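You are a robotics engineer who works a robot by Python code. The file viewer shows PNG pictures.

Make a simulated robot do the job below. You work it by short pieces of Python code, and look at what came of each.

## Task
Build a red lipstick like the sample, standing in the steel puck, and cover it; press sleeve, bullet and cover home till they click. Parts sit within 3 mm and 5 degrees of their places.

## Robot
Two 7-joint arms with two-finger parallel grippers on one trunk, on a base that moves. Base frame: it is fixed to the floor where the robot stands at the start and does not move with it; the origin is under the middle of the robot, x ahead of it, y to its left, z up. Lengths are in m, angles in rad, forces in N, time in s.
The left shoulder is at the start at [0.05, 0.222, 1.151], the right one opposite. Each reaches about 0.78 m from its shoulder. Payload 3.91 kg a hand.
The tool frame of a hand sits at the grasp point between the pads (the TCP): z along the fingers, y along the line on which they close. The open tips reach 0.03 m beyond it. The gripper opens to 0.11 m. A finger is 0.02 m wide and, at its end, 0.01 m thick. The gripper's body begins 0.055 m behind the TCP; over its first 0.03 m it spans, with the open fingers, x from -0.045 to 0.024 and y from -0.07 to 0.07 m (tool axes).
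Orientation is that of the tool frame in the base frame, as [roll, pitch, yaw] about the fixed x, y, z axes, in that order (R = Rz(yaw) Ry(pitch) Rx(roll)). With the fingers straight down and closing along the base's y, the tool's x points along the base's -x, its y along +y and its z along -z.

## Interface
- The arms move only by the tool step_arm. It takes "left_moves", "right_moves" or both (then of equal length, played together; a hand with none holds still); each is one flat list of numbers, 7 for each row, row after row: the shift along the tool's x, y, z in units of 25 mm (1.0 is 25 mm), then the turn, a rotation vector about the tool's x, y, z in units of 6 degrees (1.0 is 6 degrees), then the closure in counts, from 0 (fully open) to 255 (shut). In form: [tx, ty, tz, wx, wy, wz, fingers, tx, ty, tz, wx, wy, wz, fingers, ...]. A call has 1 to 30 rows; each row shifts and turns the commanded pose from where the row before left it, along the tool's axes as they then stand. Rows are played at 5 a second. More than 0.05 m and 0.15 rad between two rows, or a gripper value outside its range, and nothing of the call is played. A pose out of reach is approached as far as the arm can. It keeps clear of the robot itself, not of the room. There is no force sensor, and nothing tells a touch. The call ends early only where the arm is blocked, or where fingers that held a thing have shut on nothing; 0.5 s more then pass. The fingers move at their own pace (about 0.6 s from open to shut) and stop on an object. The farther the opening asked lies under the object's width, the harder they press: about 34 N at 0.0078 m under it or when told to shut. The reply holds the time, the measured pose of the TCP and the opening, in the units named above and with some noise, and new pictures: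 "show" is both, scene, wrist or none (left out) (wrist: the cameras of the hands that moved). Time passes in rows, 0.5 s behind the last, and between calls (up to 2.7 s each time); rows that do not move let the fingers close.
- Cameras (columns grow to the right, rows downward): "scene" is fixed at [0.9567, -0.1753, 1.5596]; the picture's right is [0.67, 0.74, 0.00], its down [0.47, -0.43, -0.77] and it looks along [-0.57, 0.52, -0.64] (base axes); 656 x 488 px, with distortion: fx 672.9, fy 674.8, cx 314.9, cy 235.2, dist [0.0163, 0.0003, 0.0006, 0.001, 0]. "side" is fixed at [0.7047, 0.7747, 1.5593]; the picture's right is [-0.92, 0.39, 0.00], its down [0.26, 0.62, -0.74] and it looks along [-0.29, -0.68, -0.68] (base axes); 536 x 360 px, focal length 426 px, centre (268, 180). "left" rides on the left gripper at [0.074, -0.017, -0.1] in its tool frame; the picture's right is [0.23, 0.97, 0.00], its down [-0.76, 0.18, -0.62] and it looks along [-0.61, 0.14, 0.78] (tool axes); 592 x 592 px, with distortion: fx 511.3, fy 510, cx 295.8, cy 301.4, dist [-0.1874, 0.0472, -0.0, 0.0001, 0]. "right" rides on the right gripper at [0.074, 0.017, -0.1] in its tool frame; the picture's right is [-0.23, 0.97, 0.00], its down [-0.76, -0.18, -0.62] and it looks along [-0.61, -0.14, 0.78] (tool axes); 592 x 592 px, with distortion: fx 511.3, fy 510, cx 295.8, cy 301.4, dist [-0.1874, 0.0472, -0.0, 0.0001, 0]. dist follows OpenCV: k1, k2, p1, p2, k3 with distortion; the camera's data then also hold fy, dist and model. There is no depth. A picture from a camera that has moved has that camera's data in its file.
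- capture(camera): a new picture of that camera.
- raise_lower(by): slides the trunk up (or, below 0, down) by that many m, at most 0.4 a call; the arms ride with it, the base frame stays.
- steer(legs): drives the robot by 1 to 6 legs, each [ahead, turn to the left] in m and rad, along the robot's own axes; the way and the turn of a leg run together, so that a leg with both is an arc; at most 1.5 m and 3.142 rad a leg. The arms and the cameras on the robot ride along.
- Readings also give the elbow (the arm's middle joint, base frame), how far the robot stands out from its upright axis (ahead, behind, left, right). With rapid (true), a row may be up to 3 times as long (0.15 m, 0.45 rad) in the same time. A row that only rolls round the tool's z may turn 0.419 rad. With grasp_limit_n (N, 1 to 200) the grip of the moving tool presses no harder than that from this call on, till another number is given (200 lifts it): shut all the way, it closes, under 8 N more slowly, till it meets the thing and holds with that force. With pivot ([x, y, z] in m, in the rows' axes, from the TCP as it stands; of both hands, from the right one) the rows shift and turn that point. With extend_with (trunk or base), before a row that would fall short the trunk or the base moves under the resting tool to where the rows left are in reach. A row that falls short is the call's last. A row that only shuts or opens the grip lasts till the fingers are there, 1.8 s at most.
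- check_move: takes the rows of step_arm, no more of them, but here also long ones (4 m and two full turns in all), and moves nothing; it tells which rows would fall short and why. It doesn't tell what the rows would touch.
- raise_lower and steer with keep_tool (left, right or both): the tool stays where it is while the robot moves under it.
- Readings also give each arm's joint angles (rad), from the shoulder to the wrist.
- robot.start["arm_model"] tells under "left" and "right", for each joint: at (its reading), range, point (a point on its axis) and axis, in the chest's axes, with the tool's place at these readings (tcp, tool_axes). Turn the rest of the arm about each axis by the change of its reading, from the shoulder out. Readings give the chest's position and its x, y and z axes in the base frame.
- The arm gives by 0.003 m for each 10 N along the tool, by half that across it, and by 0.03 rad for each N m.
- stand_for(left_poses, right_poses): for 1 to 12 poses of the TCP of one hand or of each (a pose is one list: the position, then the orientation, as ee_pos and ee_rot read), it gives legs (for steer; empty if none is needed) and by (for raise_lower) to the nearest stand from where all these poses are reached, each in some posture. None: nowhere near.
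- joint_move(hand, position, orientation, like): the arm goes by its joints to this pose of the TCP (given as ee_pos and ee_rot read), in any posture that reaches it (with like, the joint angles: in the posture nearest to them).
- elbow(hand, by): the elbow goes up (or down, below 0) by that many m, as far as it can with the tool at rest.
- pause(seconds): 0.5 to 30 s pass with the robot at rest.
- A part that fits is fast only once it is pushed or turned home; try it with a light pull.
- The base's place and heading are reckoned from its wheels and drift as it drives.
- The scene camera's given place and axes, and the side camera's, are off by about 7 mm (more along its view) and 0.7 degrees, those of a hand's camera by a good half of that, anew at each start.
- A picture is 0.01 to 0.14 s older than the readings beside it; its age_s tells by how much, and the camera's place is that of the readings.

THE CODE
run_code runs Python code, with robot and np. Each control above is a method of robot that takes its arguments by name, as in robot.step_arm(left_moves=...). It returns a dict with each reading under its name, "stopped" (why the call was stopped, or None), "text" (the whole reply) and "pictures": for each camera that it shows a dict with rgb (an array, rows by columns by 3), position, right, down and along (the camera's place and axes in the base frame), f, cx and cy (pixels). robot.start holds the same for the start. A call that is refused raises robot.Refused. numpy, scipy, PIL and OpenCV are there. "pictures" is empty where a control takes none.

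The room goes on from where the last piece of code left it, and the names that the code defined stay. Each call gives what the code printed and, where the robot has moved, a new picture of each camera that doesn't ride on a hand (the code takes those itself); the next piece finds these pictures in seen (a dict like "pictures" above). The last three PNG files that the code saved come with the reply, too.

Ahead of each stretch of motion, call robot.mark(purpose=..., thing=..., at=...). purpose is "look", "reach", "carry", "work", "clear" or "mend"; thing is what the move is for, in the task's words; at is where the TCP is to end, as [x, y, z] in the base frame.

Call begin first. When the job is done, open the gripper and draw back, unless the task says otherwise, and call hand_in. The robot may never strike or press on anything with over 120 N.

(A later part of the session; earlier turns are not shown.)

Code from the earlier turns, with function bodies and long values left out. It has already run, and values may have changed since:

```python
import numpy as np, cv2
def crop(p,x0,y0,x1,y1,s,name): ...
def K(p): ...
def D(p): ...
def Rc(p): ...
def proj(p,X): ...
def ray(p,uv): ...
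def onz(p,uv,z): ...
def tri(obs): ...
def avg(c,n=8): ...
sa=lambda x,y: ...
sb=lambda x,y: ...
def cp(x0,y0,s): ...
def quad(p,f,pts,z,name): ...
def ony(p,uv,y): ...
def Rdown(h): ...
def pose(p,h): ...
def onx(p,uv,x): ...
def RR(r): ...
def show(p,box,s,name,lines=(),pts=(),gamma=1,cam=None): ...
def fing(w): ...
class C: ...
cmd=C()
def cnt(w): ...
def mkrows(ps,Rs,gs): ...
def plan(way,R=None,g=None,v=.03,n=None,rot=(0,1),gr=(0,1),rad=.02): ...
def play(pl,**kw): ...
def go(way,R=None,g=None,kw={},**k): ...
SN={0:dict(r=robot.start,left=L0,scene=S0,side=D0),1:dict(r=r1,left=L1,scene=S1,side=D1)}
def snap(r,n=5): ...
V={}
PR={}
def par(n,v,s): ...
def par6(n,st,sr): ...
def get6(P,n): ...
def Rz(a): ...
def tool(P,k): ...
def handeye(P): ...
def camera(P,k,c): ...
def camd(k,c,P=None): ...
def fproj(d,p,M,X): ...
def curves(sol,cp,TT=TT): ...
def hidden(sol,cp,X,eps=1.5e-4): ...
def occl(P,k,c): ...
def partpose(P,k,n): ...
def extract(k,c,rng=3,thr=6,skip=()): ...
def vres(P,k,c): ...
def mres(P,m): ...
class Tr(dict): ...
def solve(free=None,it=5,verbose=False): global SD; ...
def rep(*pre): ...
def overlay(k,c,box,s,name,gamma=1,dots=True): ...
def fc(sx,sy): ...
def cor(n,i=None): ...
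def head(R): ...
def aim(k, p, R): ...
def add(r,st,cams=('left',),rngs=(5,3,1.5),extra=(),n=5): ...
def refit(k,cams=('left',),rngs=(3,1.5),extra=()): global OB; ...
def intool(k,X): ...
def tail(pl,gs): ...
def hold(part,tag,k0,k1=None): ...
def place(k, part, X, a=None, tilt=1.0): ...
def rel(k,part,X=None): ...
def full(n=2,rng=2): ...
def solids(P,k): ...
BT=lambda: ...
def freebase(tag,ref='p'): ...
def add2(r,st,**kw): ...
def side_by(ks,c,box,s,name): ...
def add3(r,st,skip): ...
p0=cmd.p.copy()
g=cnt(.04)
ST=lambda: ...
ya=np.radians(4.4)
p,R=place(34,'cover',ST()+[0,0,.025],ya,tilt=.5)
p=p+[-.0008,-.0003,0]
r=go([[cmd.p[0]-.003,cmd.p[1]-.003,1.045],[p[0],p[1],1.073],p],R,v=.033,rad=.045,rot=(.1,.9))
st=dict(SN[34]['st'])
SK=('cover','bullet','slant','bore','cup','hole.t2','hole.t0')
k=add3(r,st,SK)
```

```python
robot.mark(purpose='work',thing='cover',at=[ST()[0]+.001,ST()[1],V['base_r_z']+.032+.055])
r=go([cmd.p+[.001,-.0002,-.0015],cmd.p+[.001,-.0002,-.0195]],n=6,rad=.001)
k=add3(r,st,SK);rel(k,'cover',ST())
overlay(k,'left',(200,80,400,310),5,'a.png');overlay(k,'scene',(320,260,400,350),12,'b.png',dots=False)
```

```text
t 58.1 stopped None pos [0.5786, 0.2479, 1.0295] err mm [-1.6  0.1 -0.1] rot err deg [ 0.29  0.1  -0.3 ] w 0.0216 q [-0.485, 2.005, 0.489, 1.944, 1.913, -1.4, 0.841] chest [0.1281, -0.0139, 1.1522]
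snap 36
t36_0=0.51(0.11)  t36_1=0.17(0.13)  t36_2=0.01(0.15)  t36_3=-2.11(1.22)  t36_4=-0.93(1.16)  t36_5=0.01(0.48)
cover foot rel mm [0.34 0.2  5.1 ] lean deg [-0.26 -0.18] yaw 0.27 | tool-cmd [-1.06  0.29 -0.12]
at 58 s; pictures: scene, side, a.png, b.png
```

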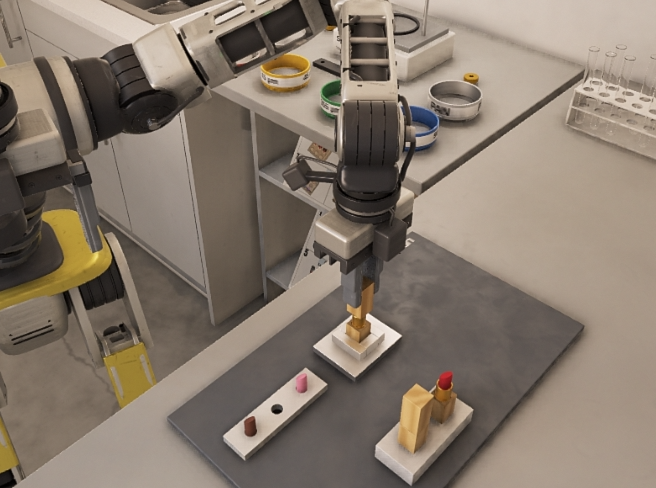

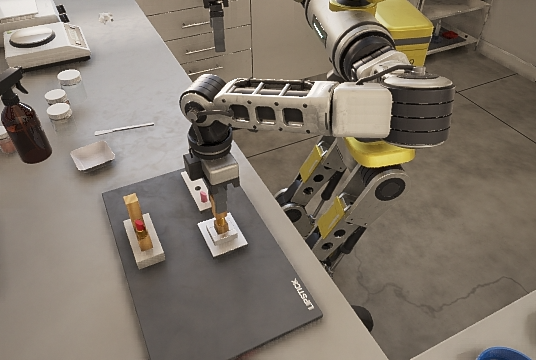

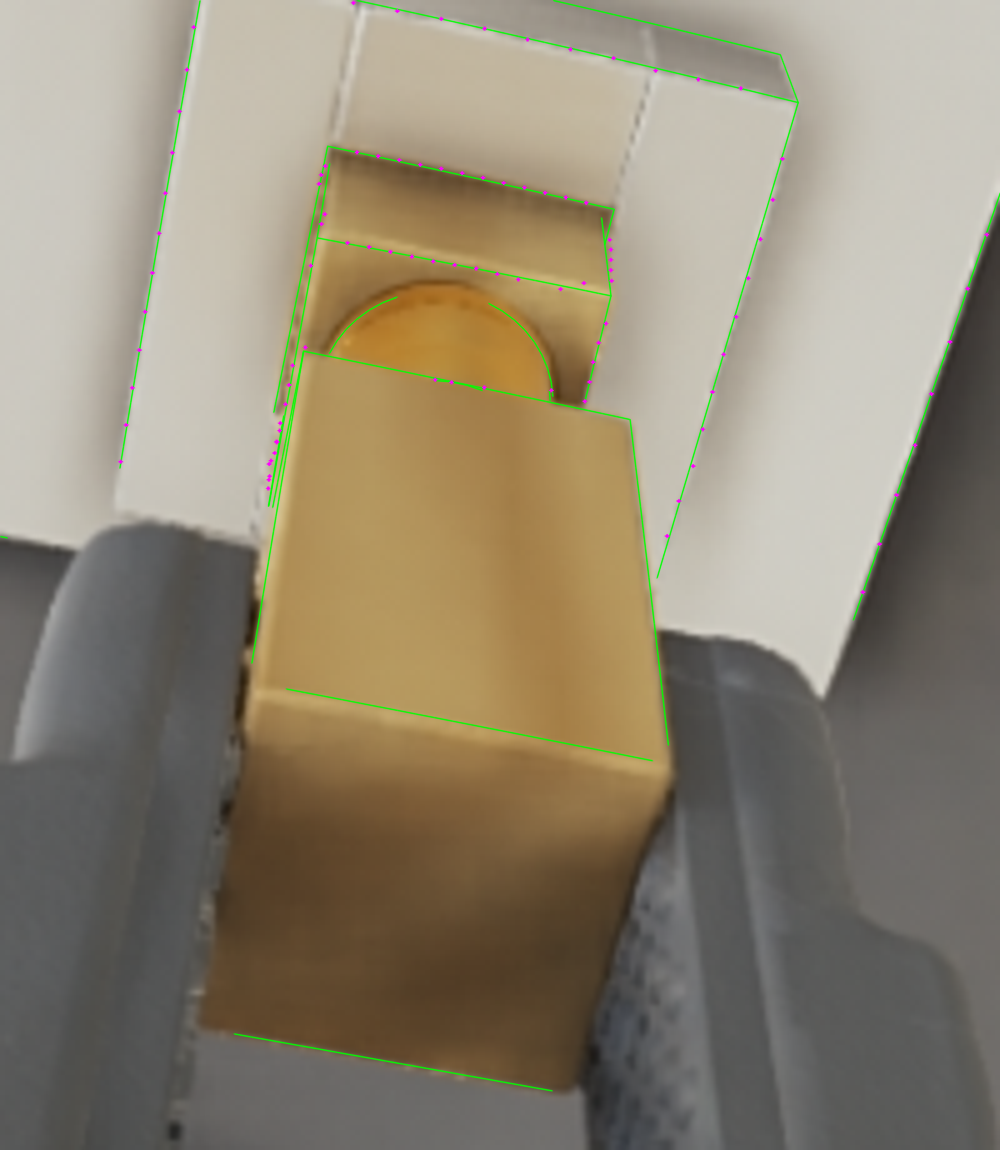

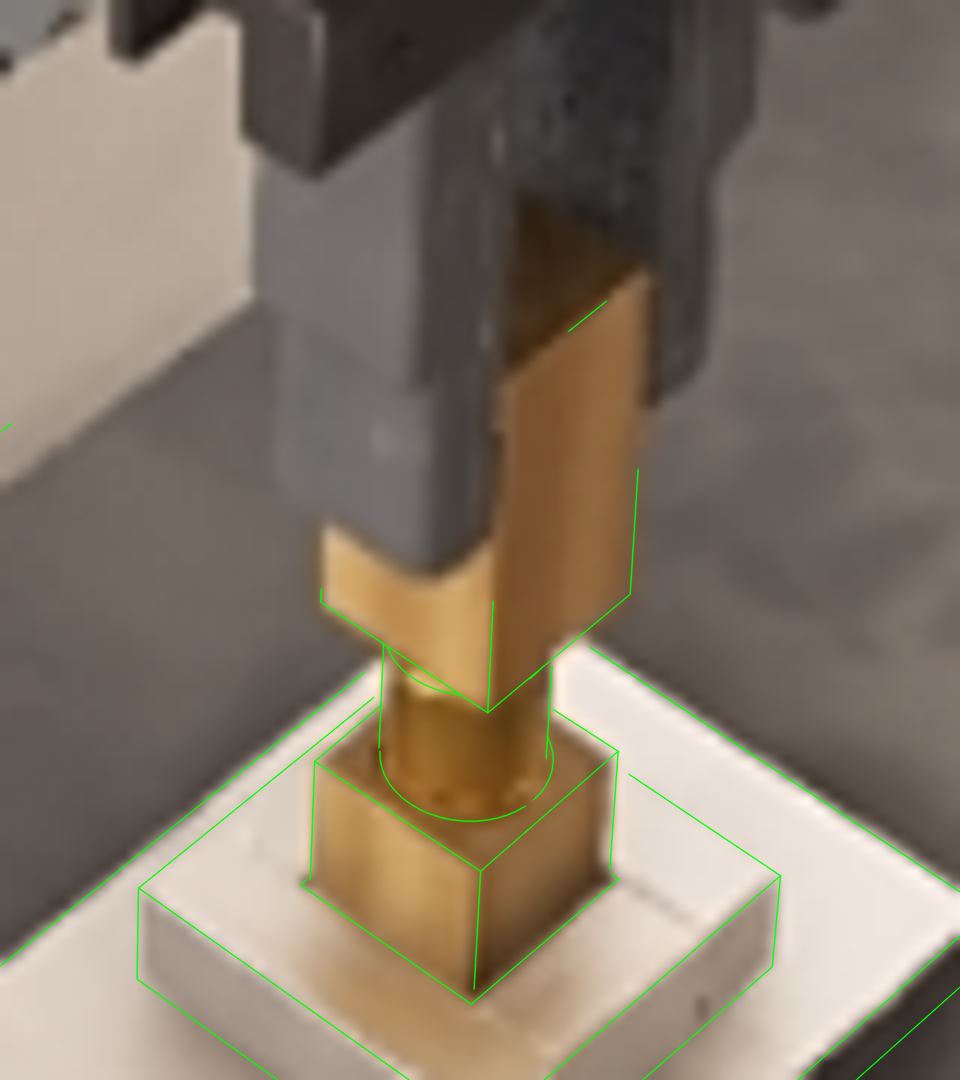

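```python
SK=SK+('base','sleeve')
r=go([cmd.p+[-.0004,-.0002,-.009]],n=4)
k=add3(r,st,SK);rel(k,'cover',ST())
overlay(k,'left',(200,80,400,310),5,'a.png');overlay(k,'scene',(320,260,400,350),12,'b.png',dots=False)
```

```text
t 59.4 stopped None pos [0.5777, 0.248, 1.0203] err mm [-2.1  0.4 -0.3] rot err deg [ 0.29  0.1  -0.3 ] w 0.0216 q [-0.499, 1.998, 0.478, 1.957, 1.895, -1.379, 0.85] chest [0.1281, -0.014, 1.1522]
snap 37
t37_0=0.22(0.13)  t37_1=-0.27(0.16)  t37_2=0.17(0.15)  t37_3=-1.64(1.45)  t37_4=-1.71(1.37)  t37_5=0.63(0.53)
cover foot rel mm [-0.82 -0.11 -3.95] lean deg [-0.3 -0.2] yaw 0.31 | tool-cmd [-1.86  0.15 -0.16]
at 59 s; pictures: scene, side, a.png, b.png
```

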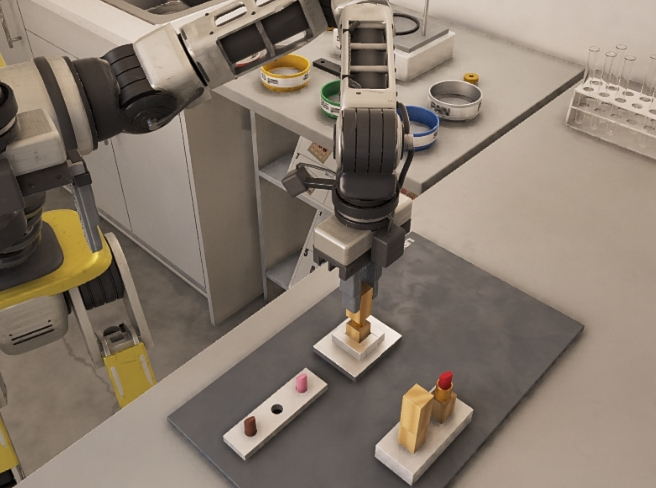

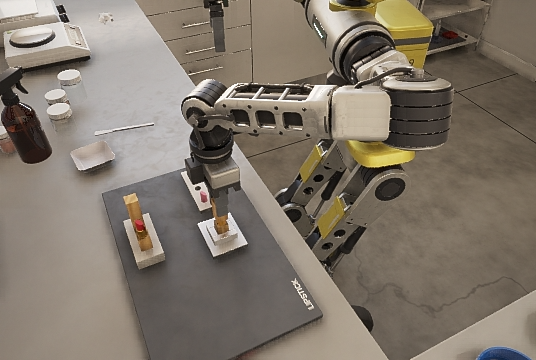

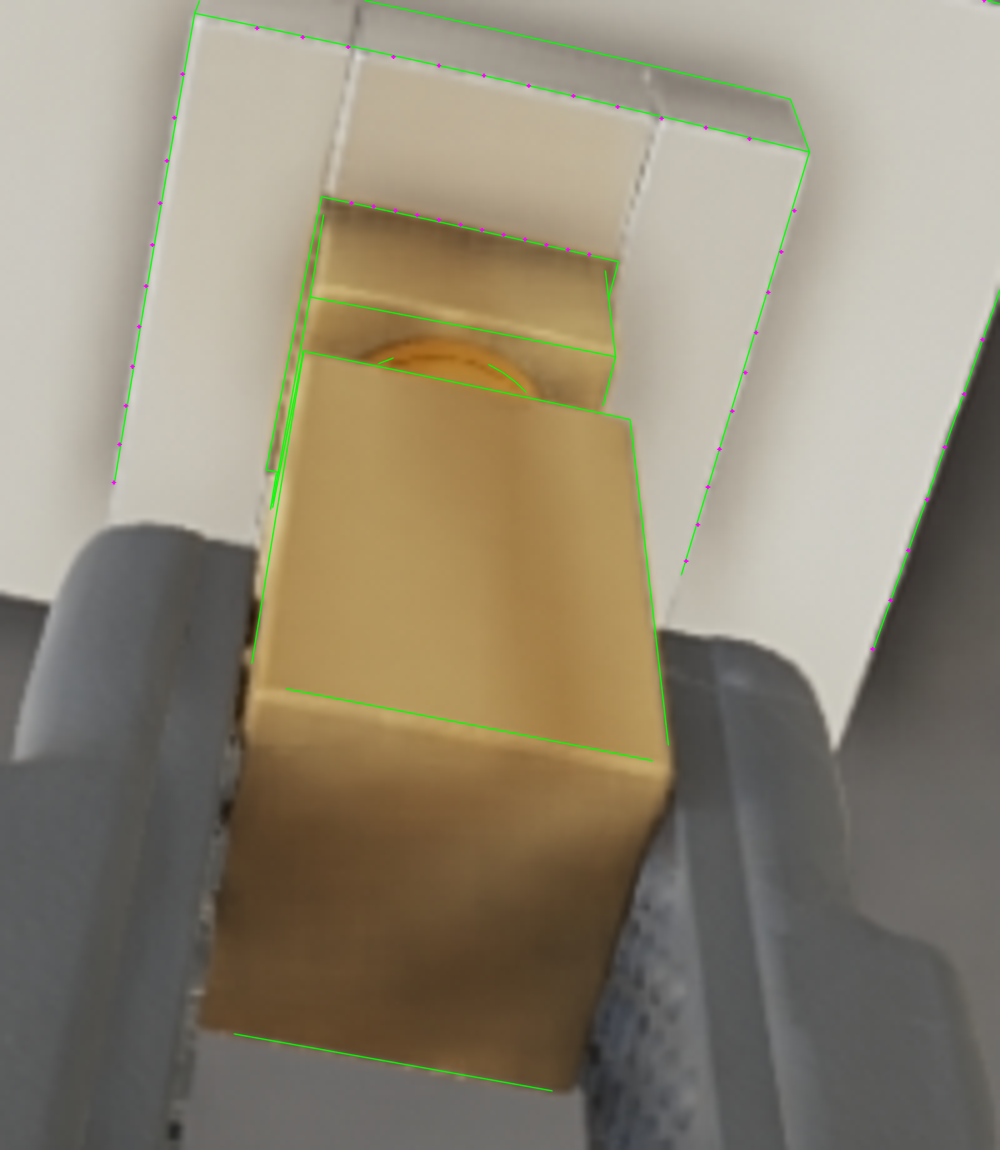

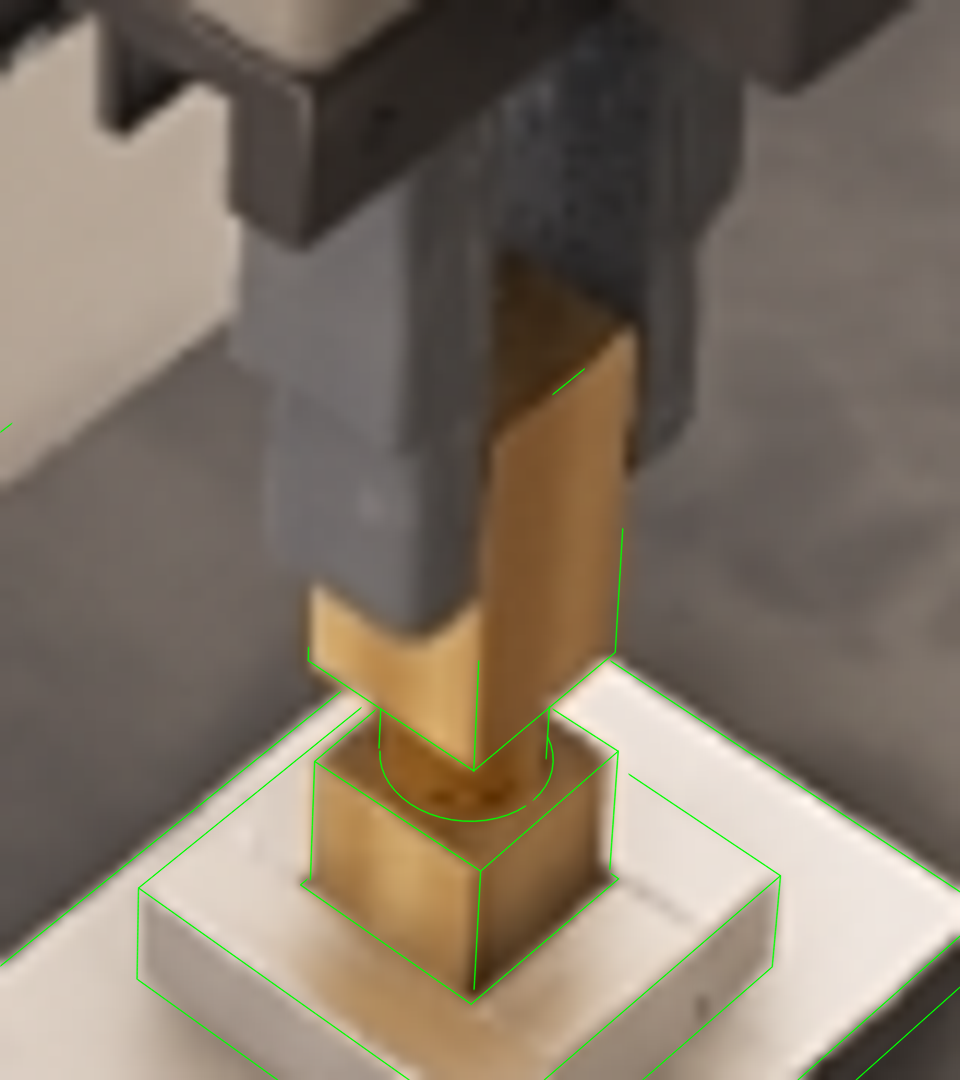

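```python
r=go([cmd.p+[.0007,.0001,-.005],cmd.p+[.0007,.0001,-.0215]],Rz(np.radians(.4))@cmd.R,n=8,rad=.002,rot=(0,.4),kw=dict(grasp_limit_n=200))
k=add3(r,st,SK);rel(k,'cover',ST());k0=k
print('base top rel',(V['base_r_z']+V['hb']-ST()[2])*1e3)
overlay(k,'left',(200,80,400,310),5,'a.png');overlay(k,'scene',(320,260,400,350),12,'b.png',dots=False)
```

```text
t 61.3 stopped None pos [0.5773, 0.2476, 1.0054] err mm [-3.2 -0.1  6.3] rot err deg [ 0.59 -0.17 -0.19] w 0.0215 q [-0.534, 2.007, 0.466, 1.962, 1.873, -1.335, 0.866] chest [0.1267, -0.0142, 1.1512]
snap 38
t38_0=1.07(0.12)  t38_1=-0.70(0.14)  t38_2=1.21(0.14)  t38_3=-1.57(1.45)  t38_4=-1.21(1.52)  t38_5=-1.46(0.57)
cover foot rel mm [ -0.14  -0.66 -17.81] lean deg [-0.53 -0.52] yaw 0.7 | tool-cmd [-2.11 -0.79  7.48]
base top rel -17.70377169338877
at 61 s; pictures: scene, side, a.png, b.png
```

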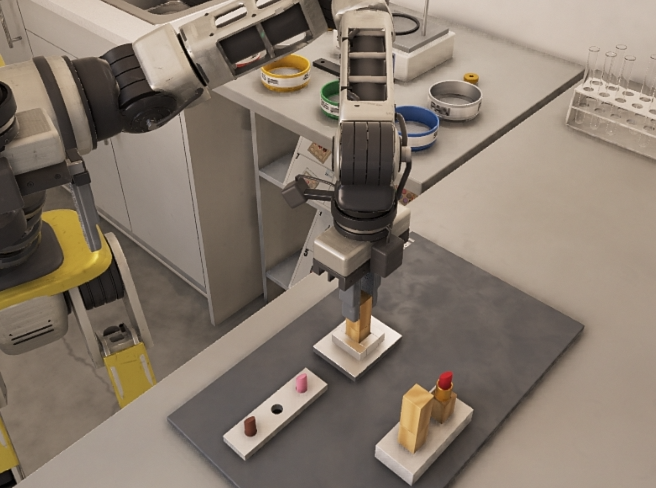

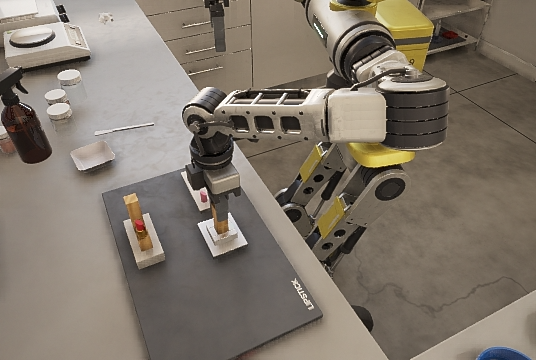

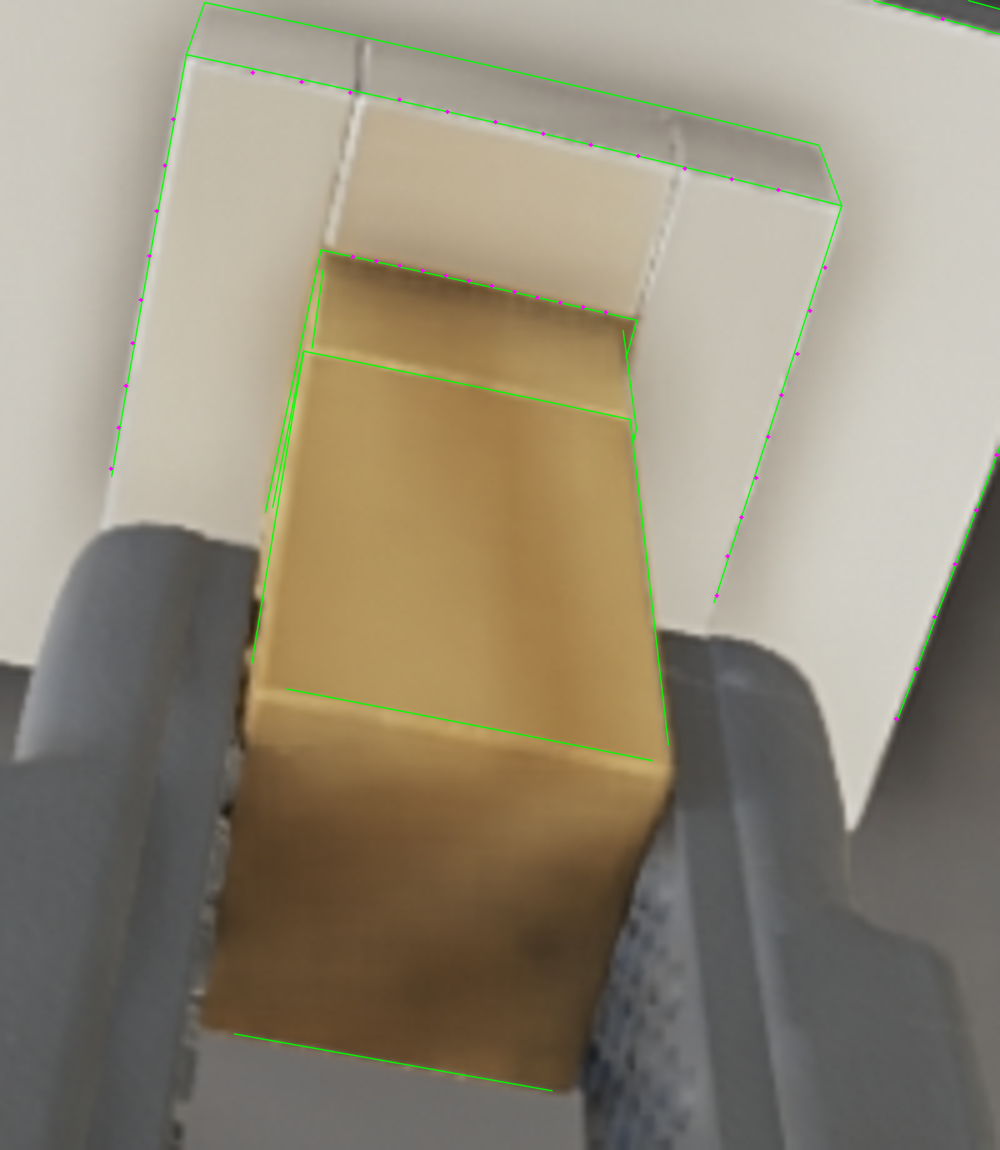

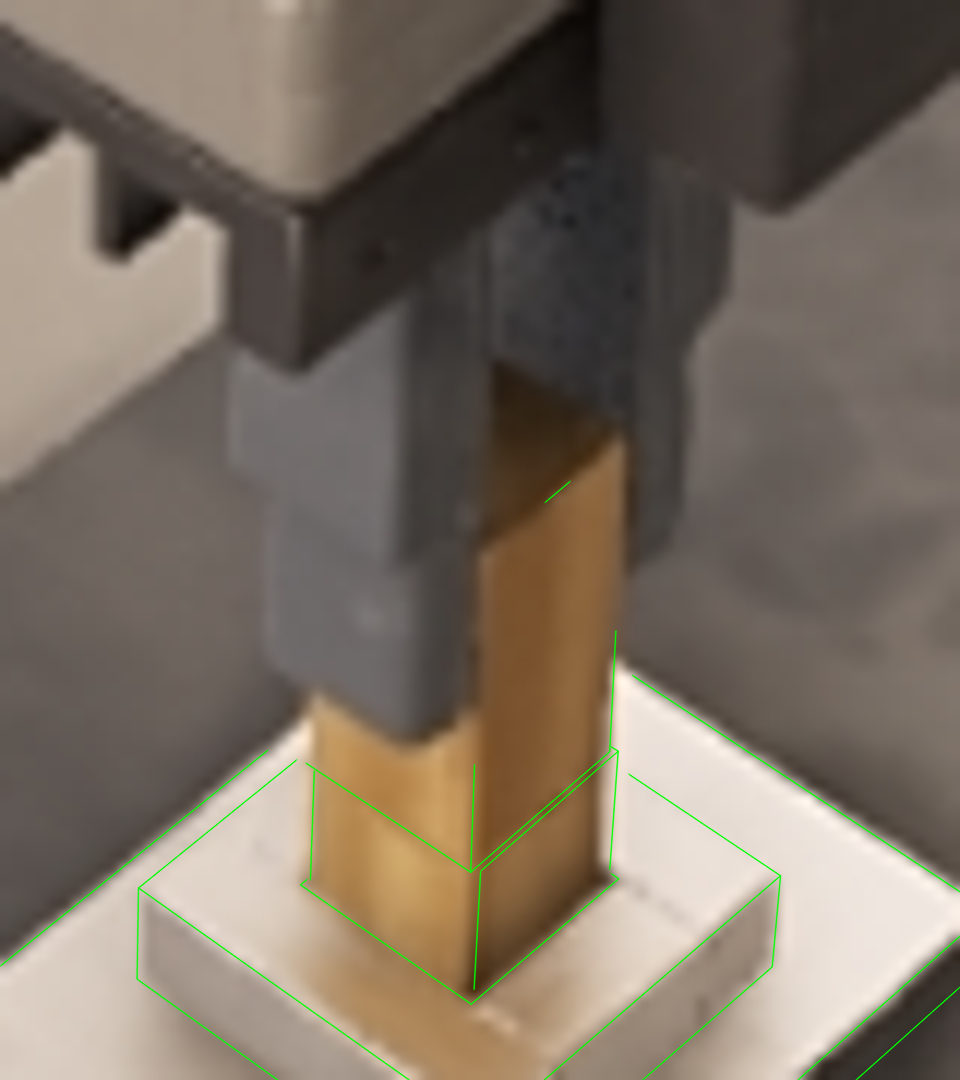

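```python
r=go([cmd.p+[0,0,.012]],n=4)
k=add3(r,st,SK);rel(k,'cover',ST())
side_by([k0,k],'left',(220,100,370,300),5,'a.png');side_by([k0,k],'scene',(330,280,390,355),12,'b.png')
```

```text
t 62.5 stopped None pos [0.5791, 0.2471, 1.0117] err mm [-1.4 -0.6  0.6] rot err deg [ 0.36 -0.07 -0.19] w 0.0215 q [-0.515, 1.998, 0.464, 1.962, 1.881, -1.351, 0.86] chest [0.1285, -0.0122, 1.1521]
snap 39
t39_0=-0.82(0.11)  t39_1=0.78(0.15)  t39_2=-0.74(0.14)  t39_3=-0.19(1.47)  t39_4=-0.18(1.33)  t39_5=-0.02(0.57)
cover foot rel mm [ -0.37   0.18 -13.46] lean deg [-0.38 -0.36] yaw 0.78 | tool-cmd [-2.2   0.2  -0.17]
at 62 s; pictures: scene, side, a.png, b.png
```

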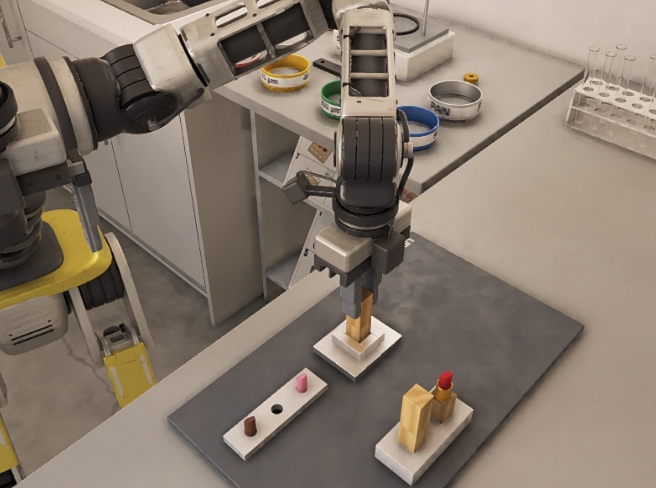

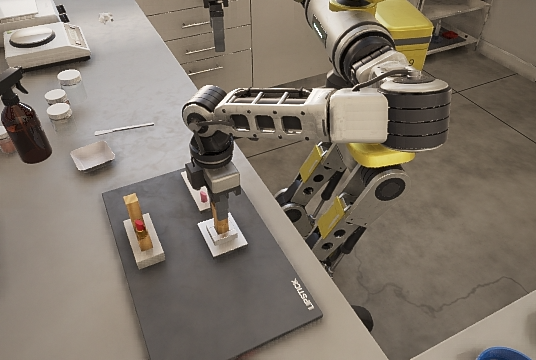

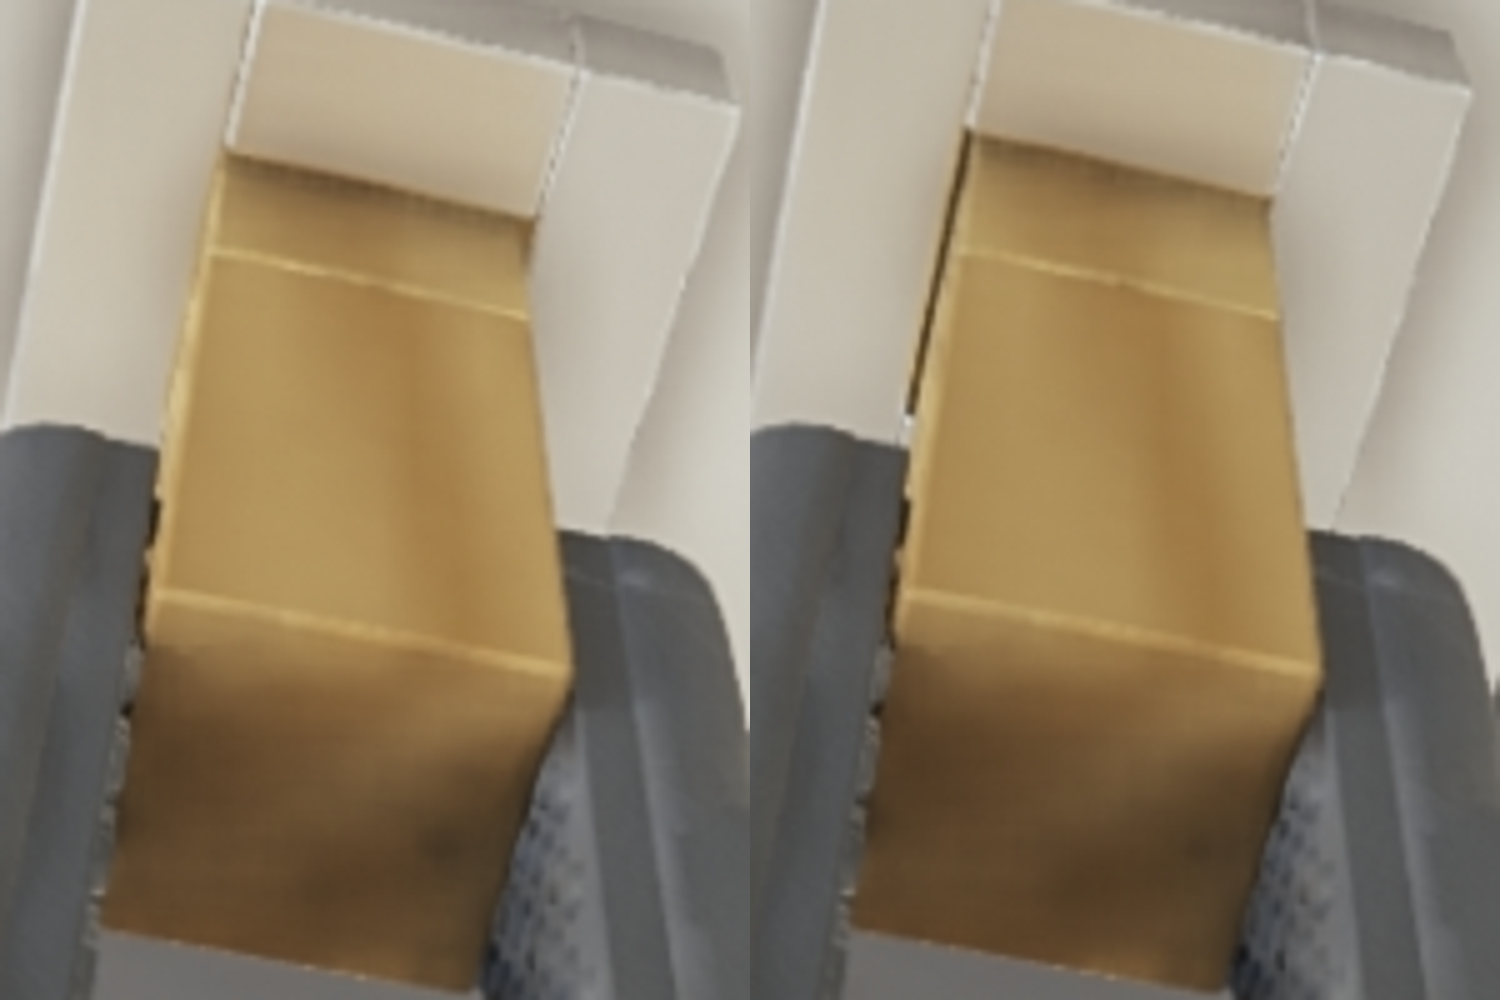

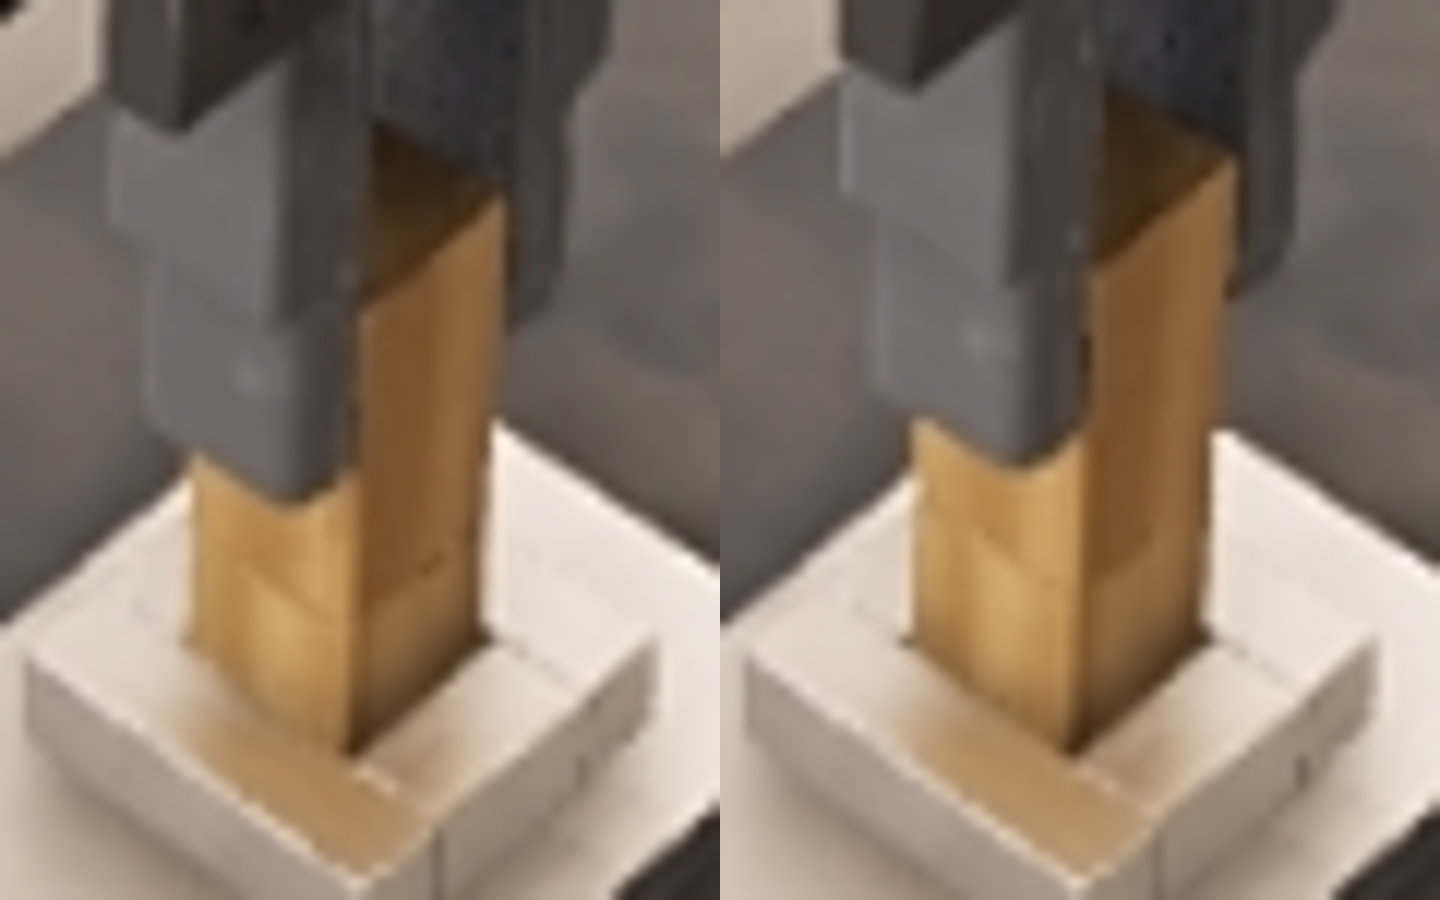

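```python
r=go([cmd.p+[.0002,-.0001,-.005]],n=3)
end=[.53,.255,1.12]
robot.mark(purpose='clear',thing='cover',at=end)
g0=cmd.g;cmd.g=cnt(.06);pl=plan([cmd.p+[0,0,.075],end],g=0.,v=.035,rad=.03);cmd.g=g0
r=play(([cmd.p.copy()]*2+pl[0],[cmd.R]*2+pl[1],[cnt(.06)]*2+pl[2]))
for n,s in(('x',.001),('y',.001),('z',.002),('a',.05)):
    par(f'base_f_{n}',V[f'base_r_{n}'],s);par(f'cover_f_{n}',V[f'base_r_{n}']+(.0318 if n=='z' else 0),s)
par('cover_f_rx',0,.03);par('cover_f_ry',0,.03)
k=add3(r,dict(base='f',cover='f'),SK);SN[k]['skip_left']=('bore',)
refit(k,('left','scene','side'),(2,1.5,1.5),('base_f','cover_f'));rel(k,'base');rel(k,'cover')
print('top over plate',V['cover_f_z']+V['hc']-V['zp'],'sample',V['hsm'])
crop(SN[k]['scene'],200,270,560,488,4,'a.png');crop(SN[k]['left'],0,0,592,400,2.4,'b.png')
```

```text
t 63.3 stopped None pos [0.579, 0.2484, 1.0066] err mm [-1.7  0.8  0.5] rot err deg [ 0.35  0.04 -0.19] w 0.0215 q [-0.525, 2.0, 0.461, 1.962, 1.876, -1.34, 0.862] chest [0.1284, -0.0121, 1.1521]
t 65.7 stopped None pos [0.5278, 0.2565, 1.1202] err mm [-2.2  1.5  0.2] rot err deg [ 0.58 -0.05 -0.3 ] w 0.1097 q [-0.173, 1.922, 0.536, 2.019, 2.033, -1.719, 0.906] chest [0.1284, -0.0122, 1.1525]
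snap 40
t40_0=-0.01(0.22)  t40_1=-0.86(0.28)  t40_2=0.13(0.28)  t40_3=-2.87(1.28)  t40_4=-0.39(1.24)  t40_5=0.85(0.53)
base_f_x=578.37(0.17)  cover_f_x=578.13(0.14)  base_f_y=247.48(0.15)  cover_f_y=248.01(0.17)  base_f_z=919.62(0.38)  cover_f_z=951.87(0.18)  base_f_a=53.75(14.61)  cover_f_a=65.94(6.53)  cover_f_rx=0.39(4.46)  cover_f_ry=-2.98(3.51)  t40_0=-0.01(0.21)  t40_1=-0.86(0.25)  t40_2=0.00(0.27)  t40_3=-2.95(1.18)  t40_4=-0.63(1.16)  t40_5=0.84(0.50)
base foot rel mm [ 0.05 -0.25  1.  ] lean deg [0. 0.] yaw -0.52 | tool-cmd [-2.21  0.64  0.2 ]
cover foot rel mm [-0.19  0.28 33.24] lean deg [-0.17 -0.02] yaw 0.18 | tool-cmd [-2.21  0.64  0.2 ]
top over plate 0.07845949730166712 sample 0.0788108594757266
at 66 s; pictures: scene, side, a.png, b.png
```

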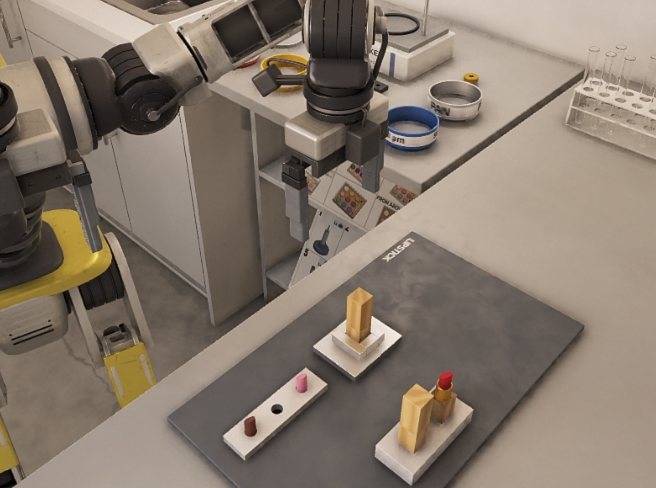

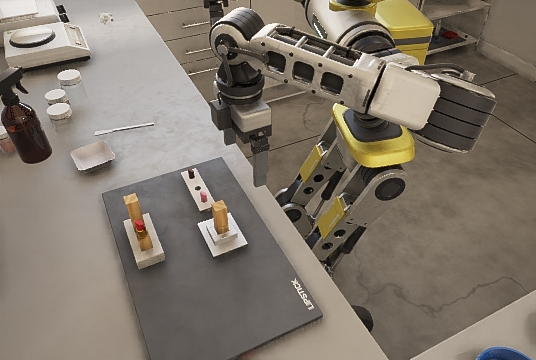

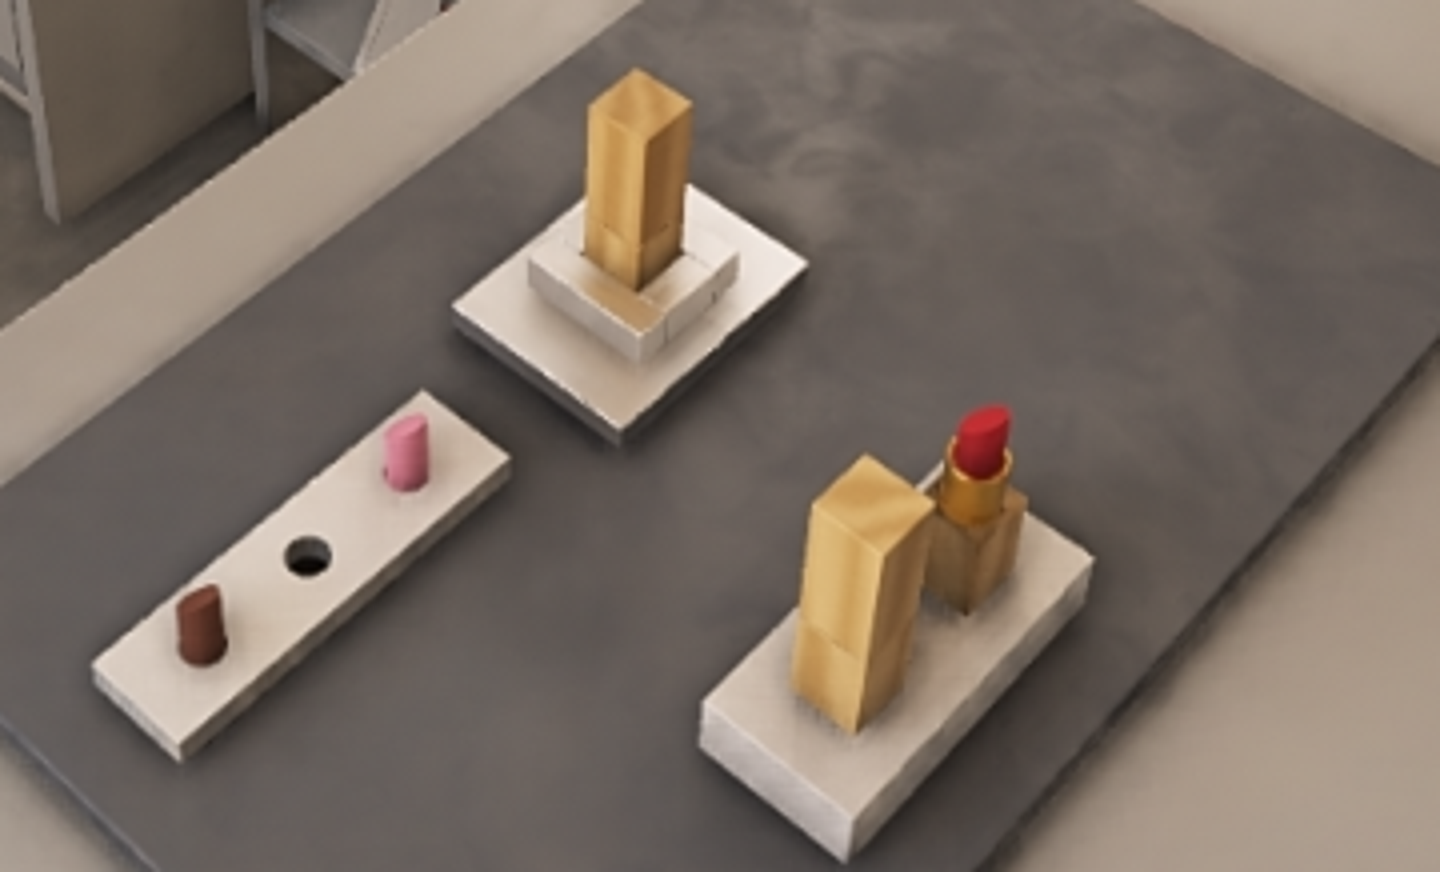

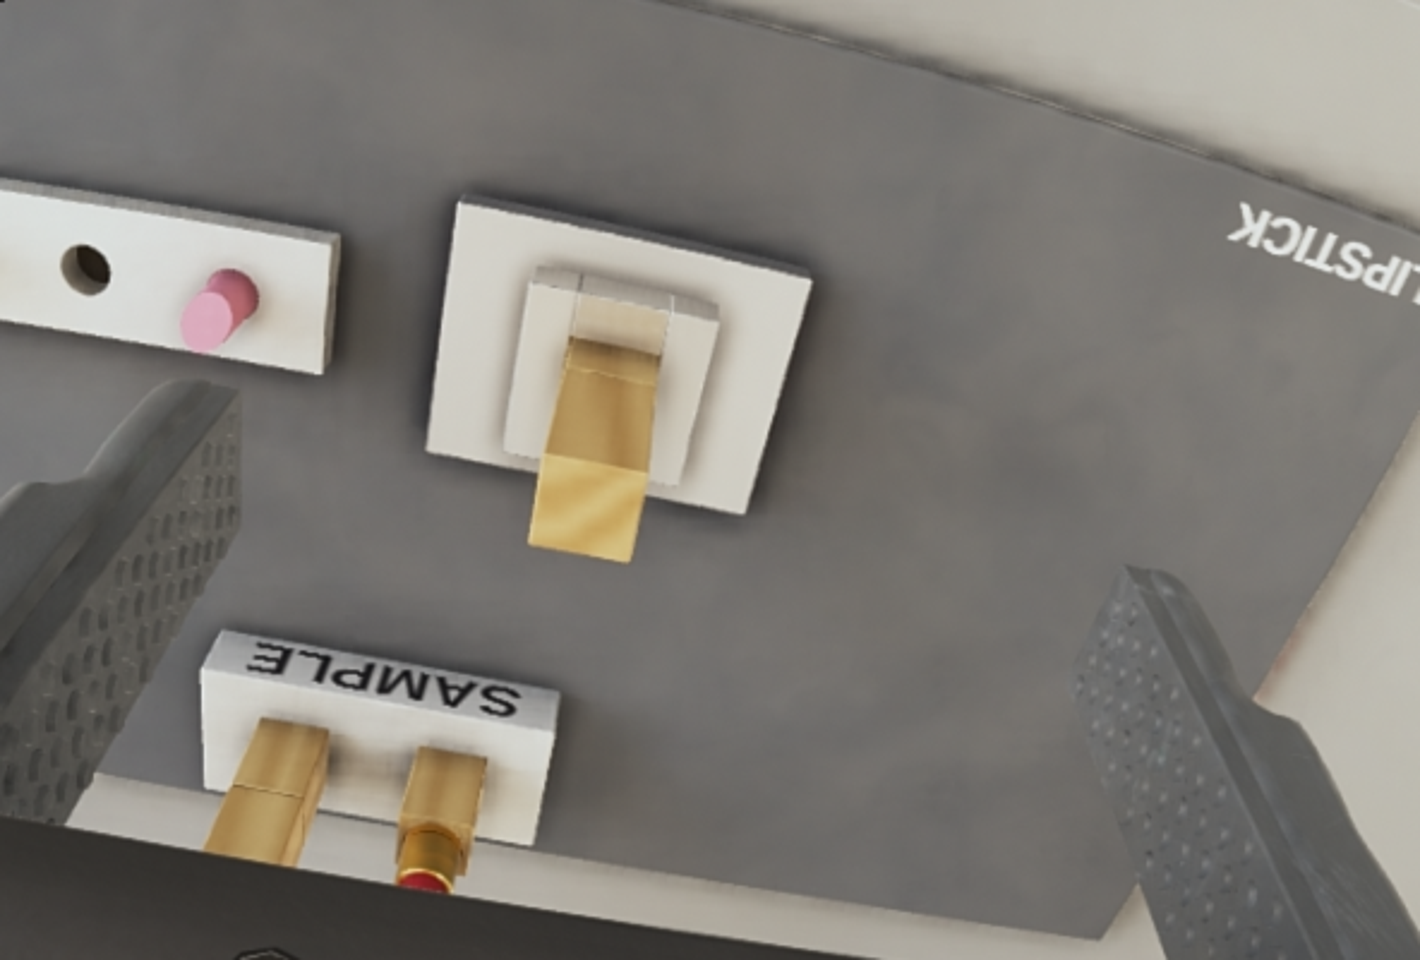

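Request:
hand_in()

```text
Handed in.
```

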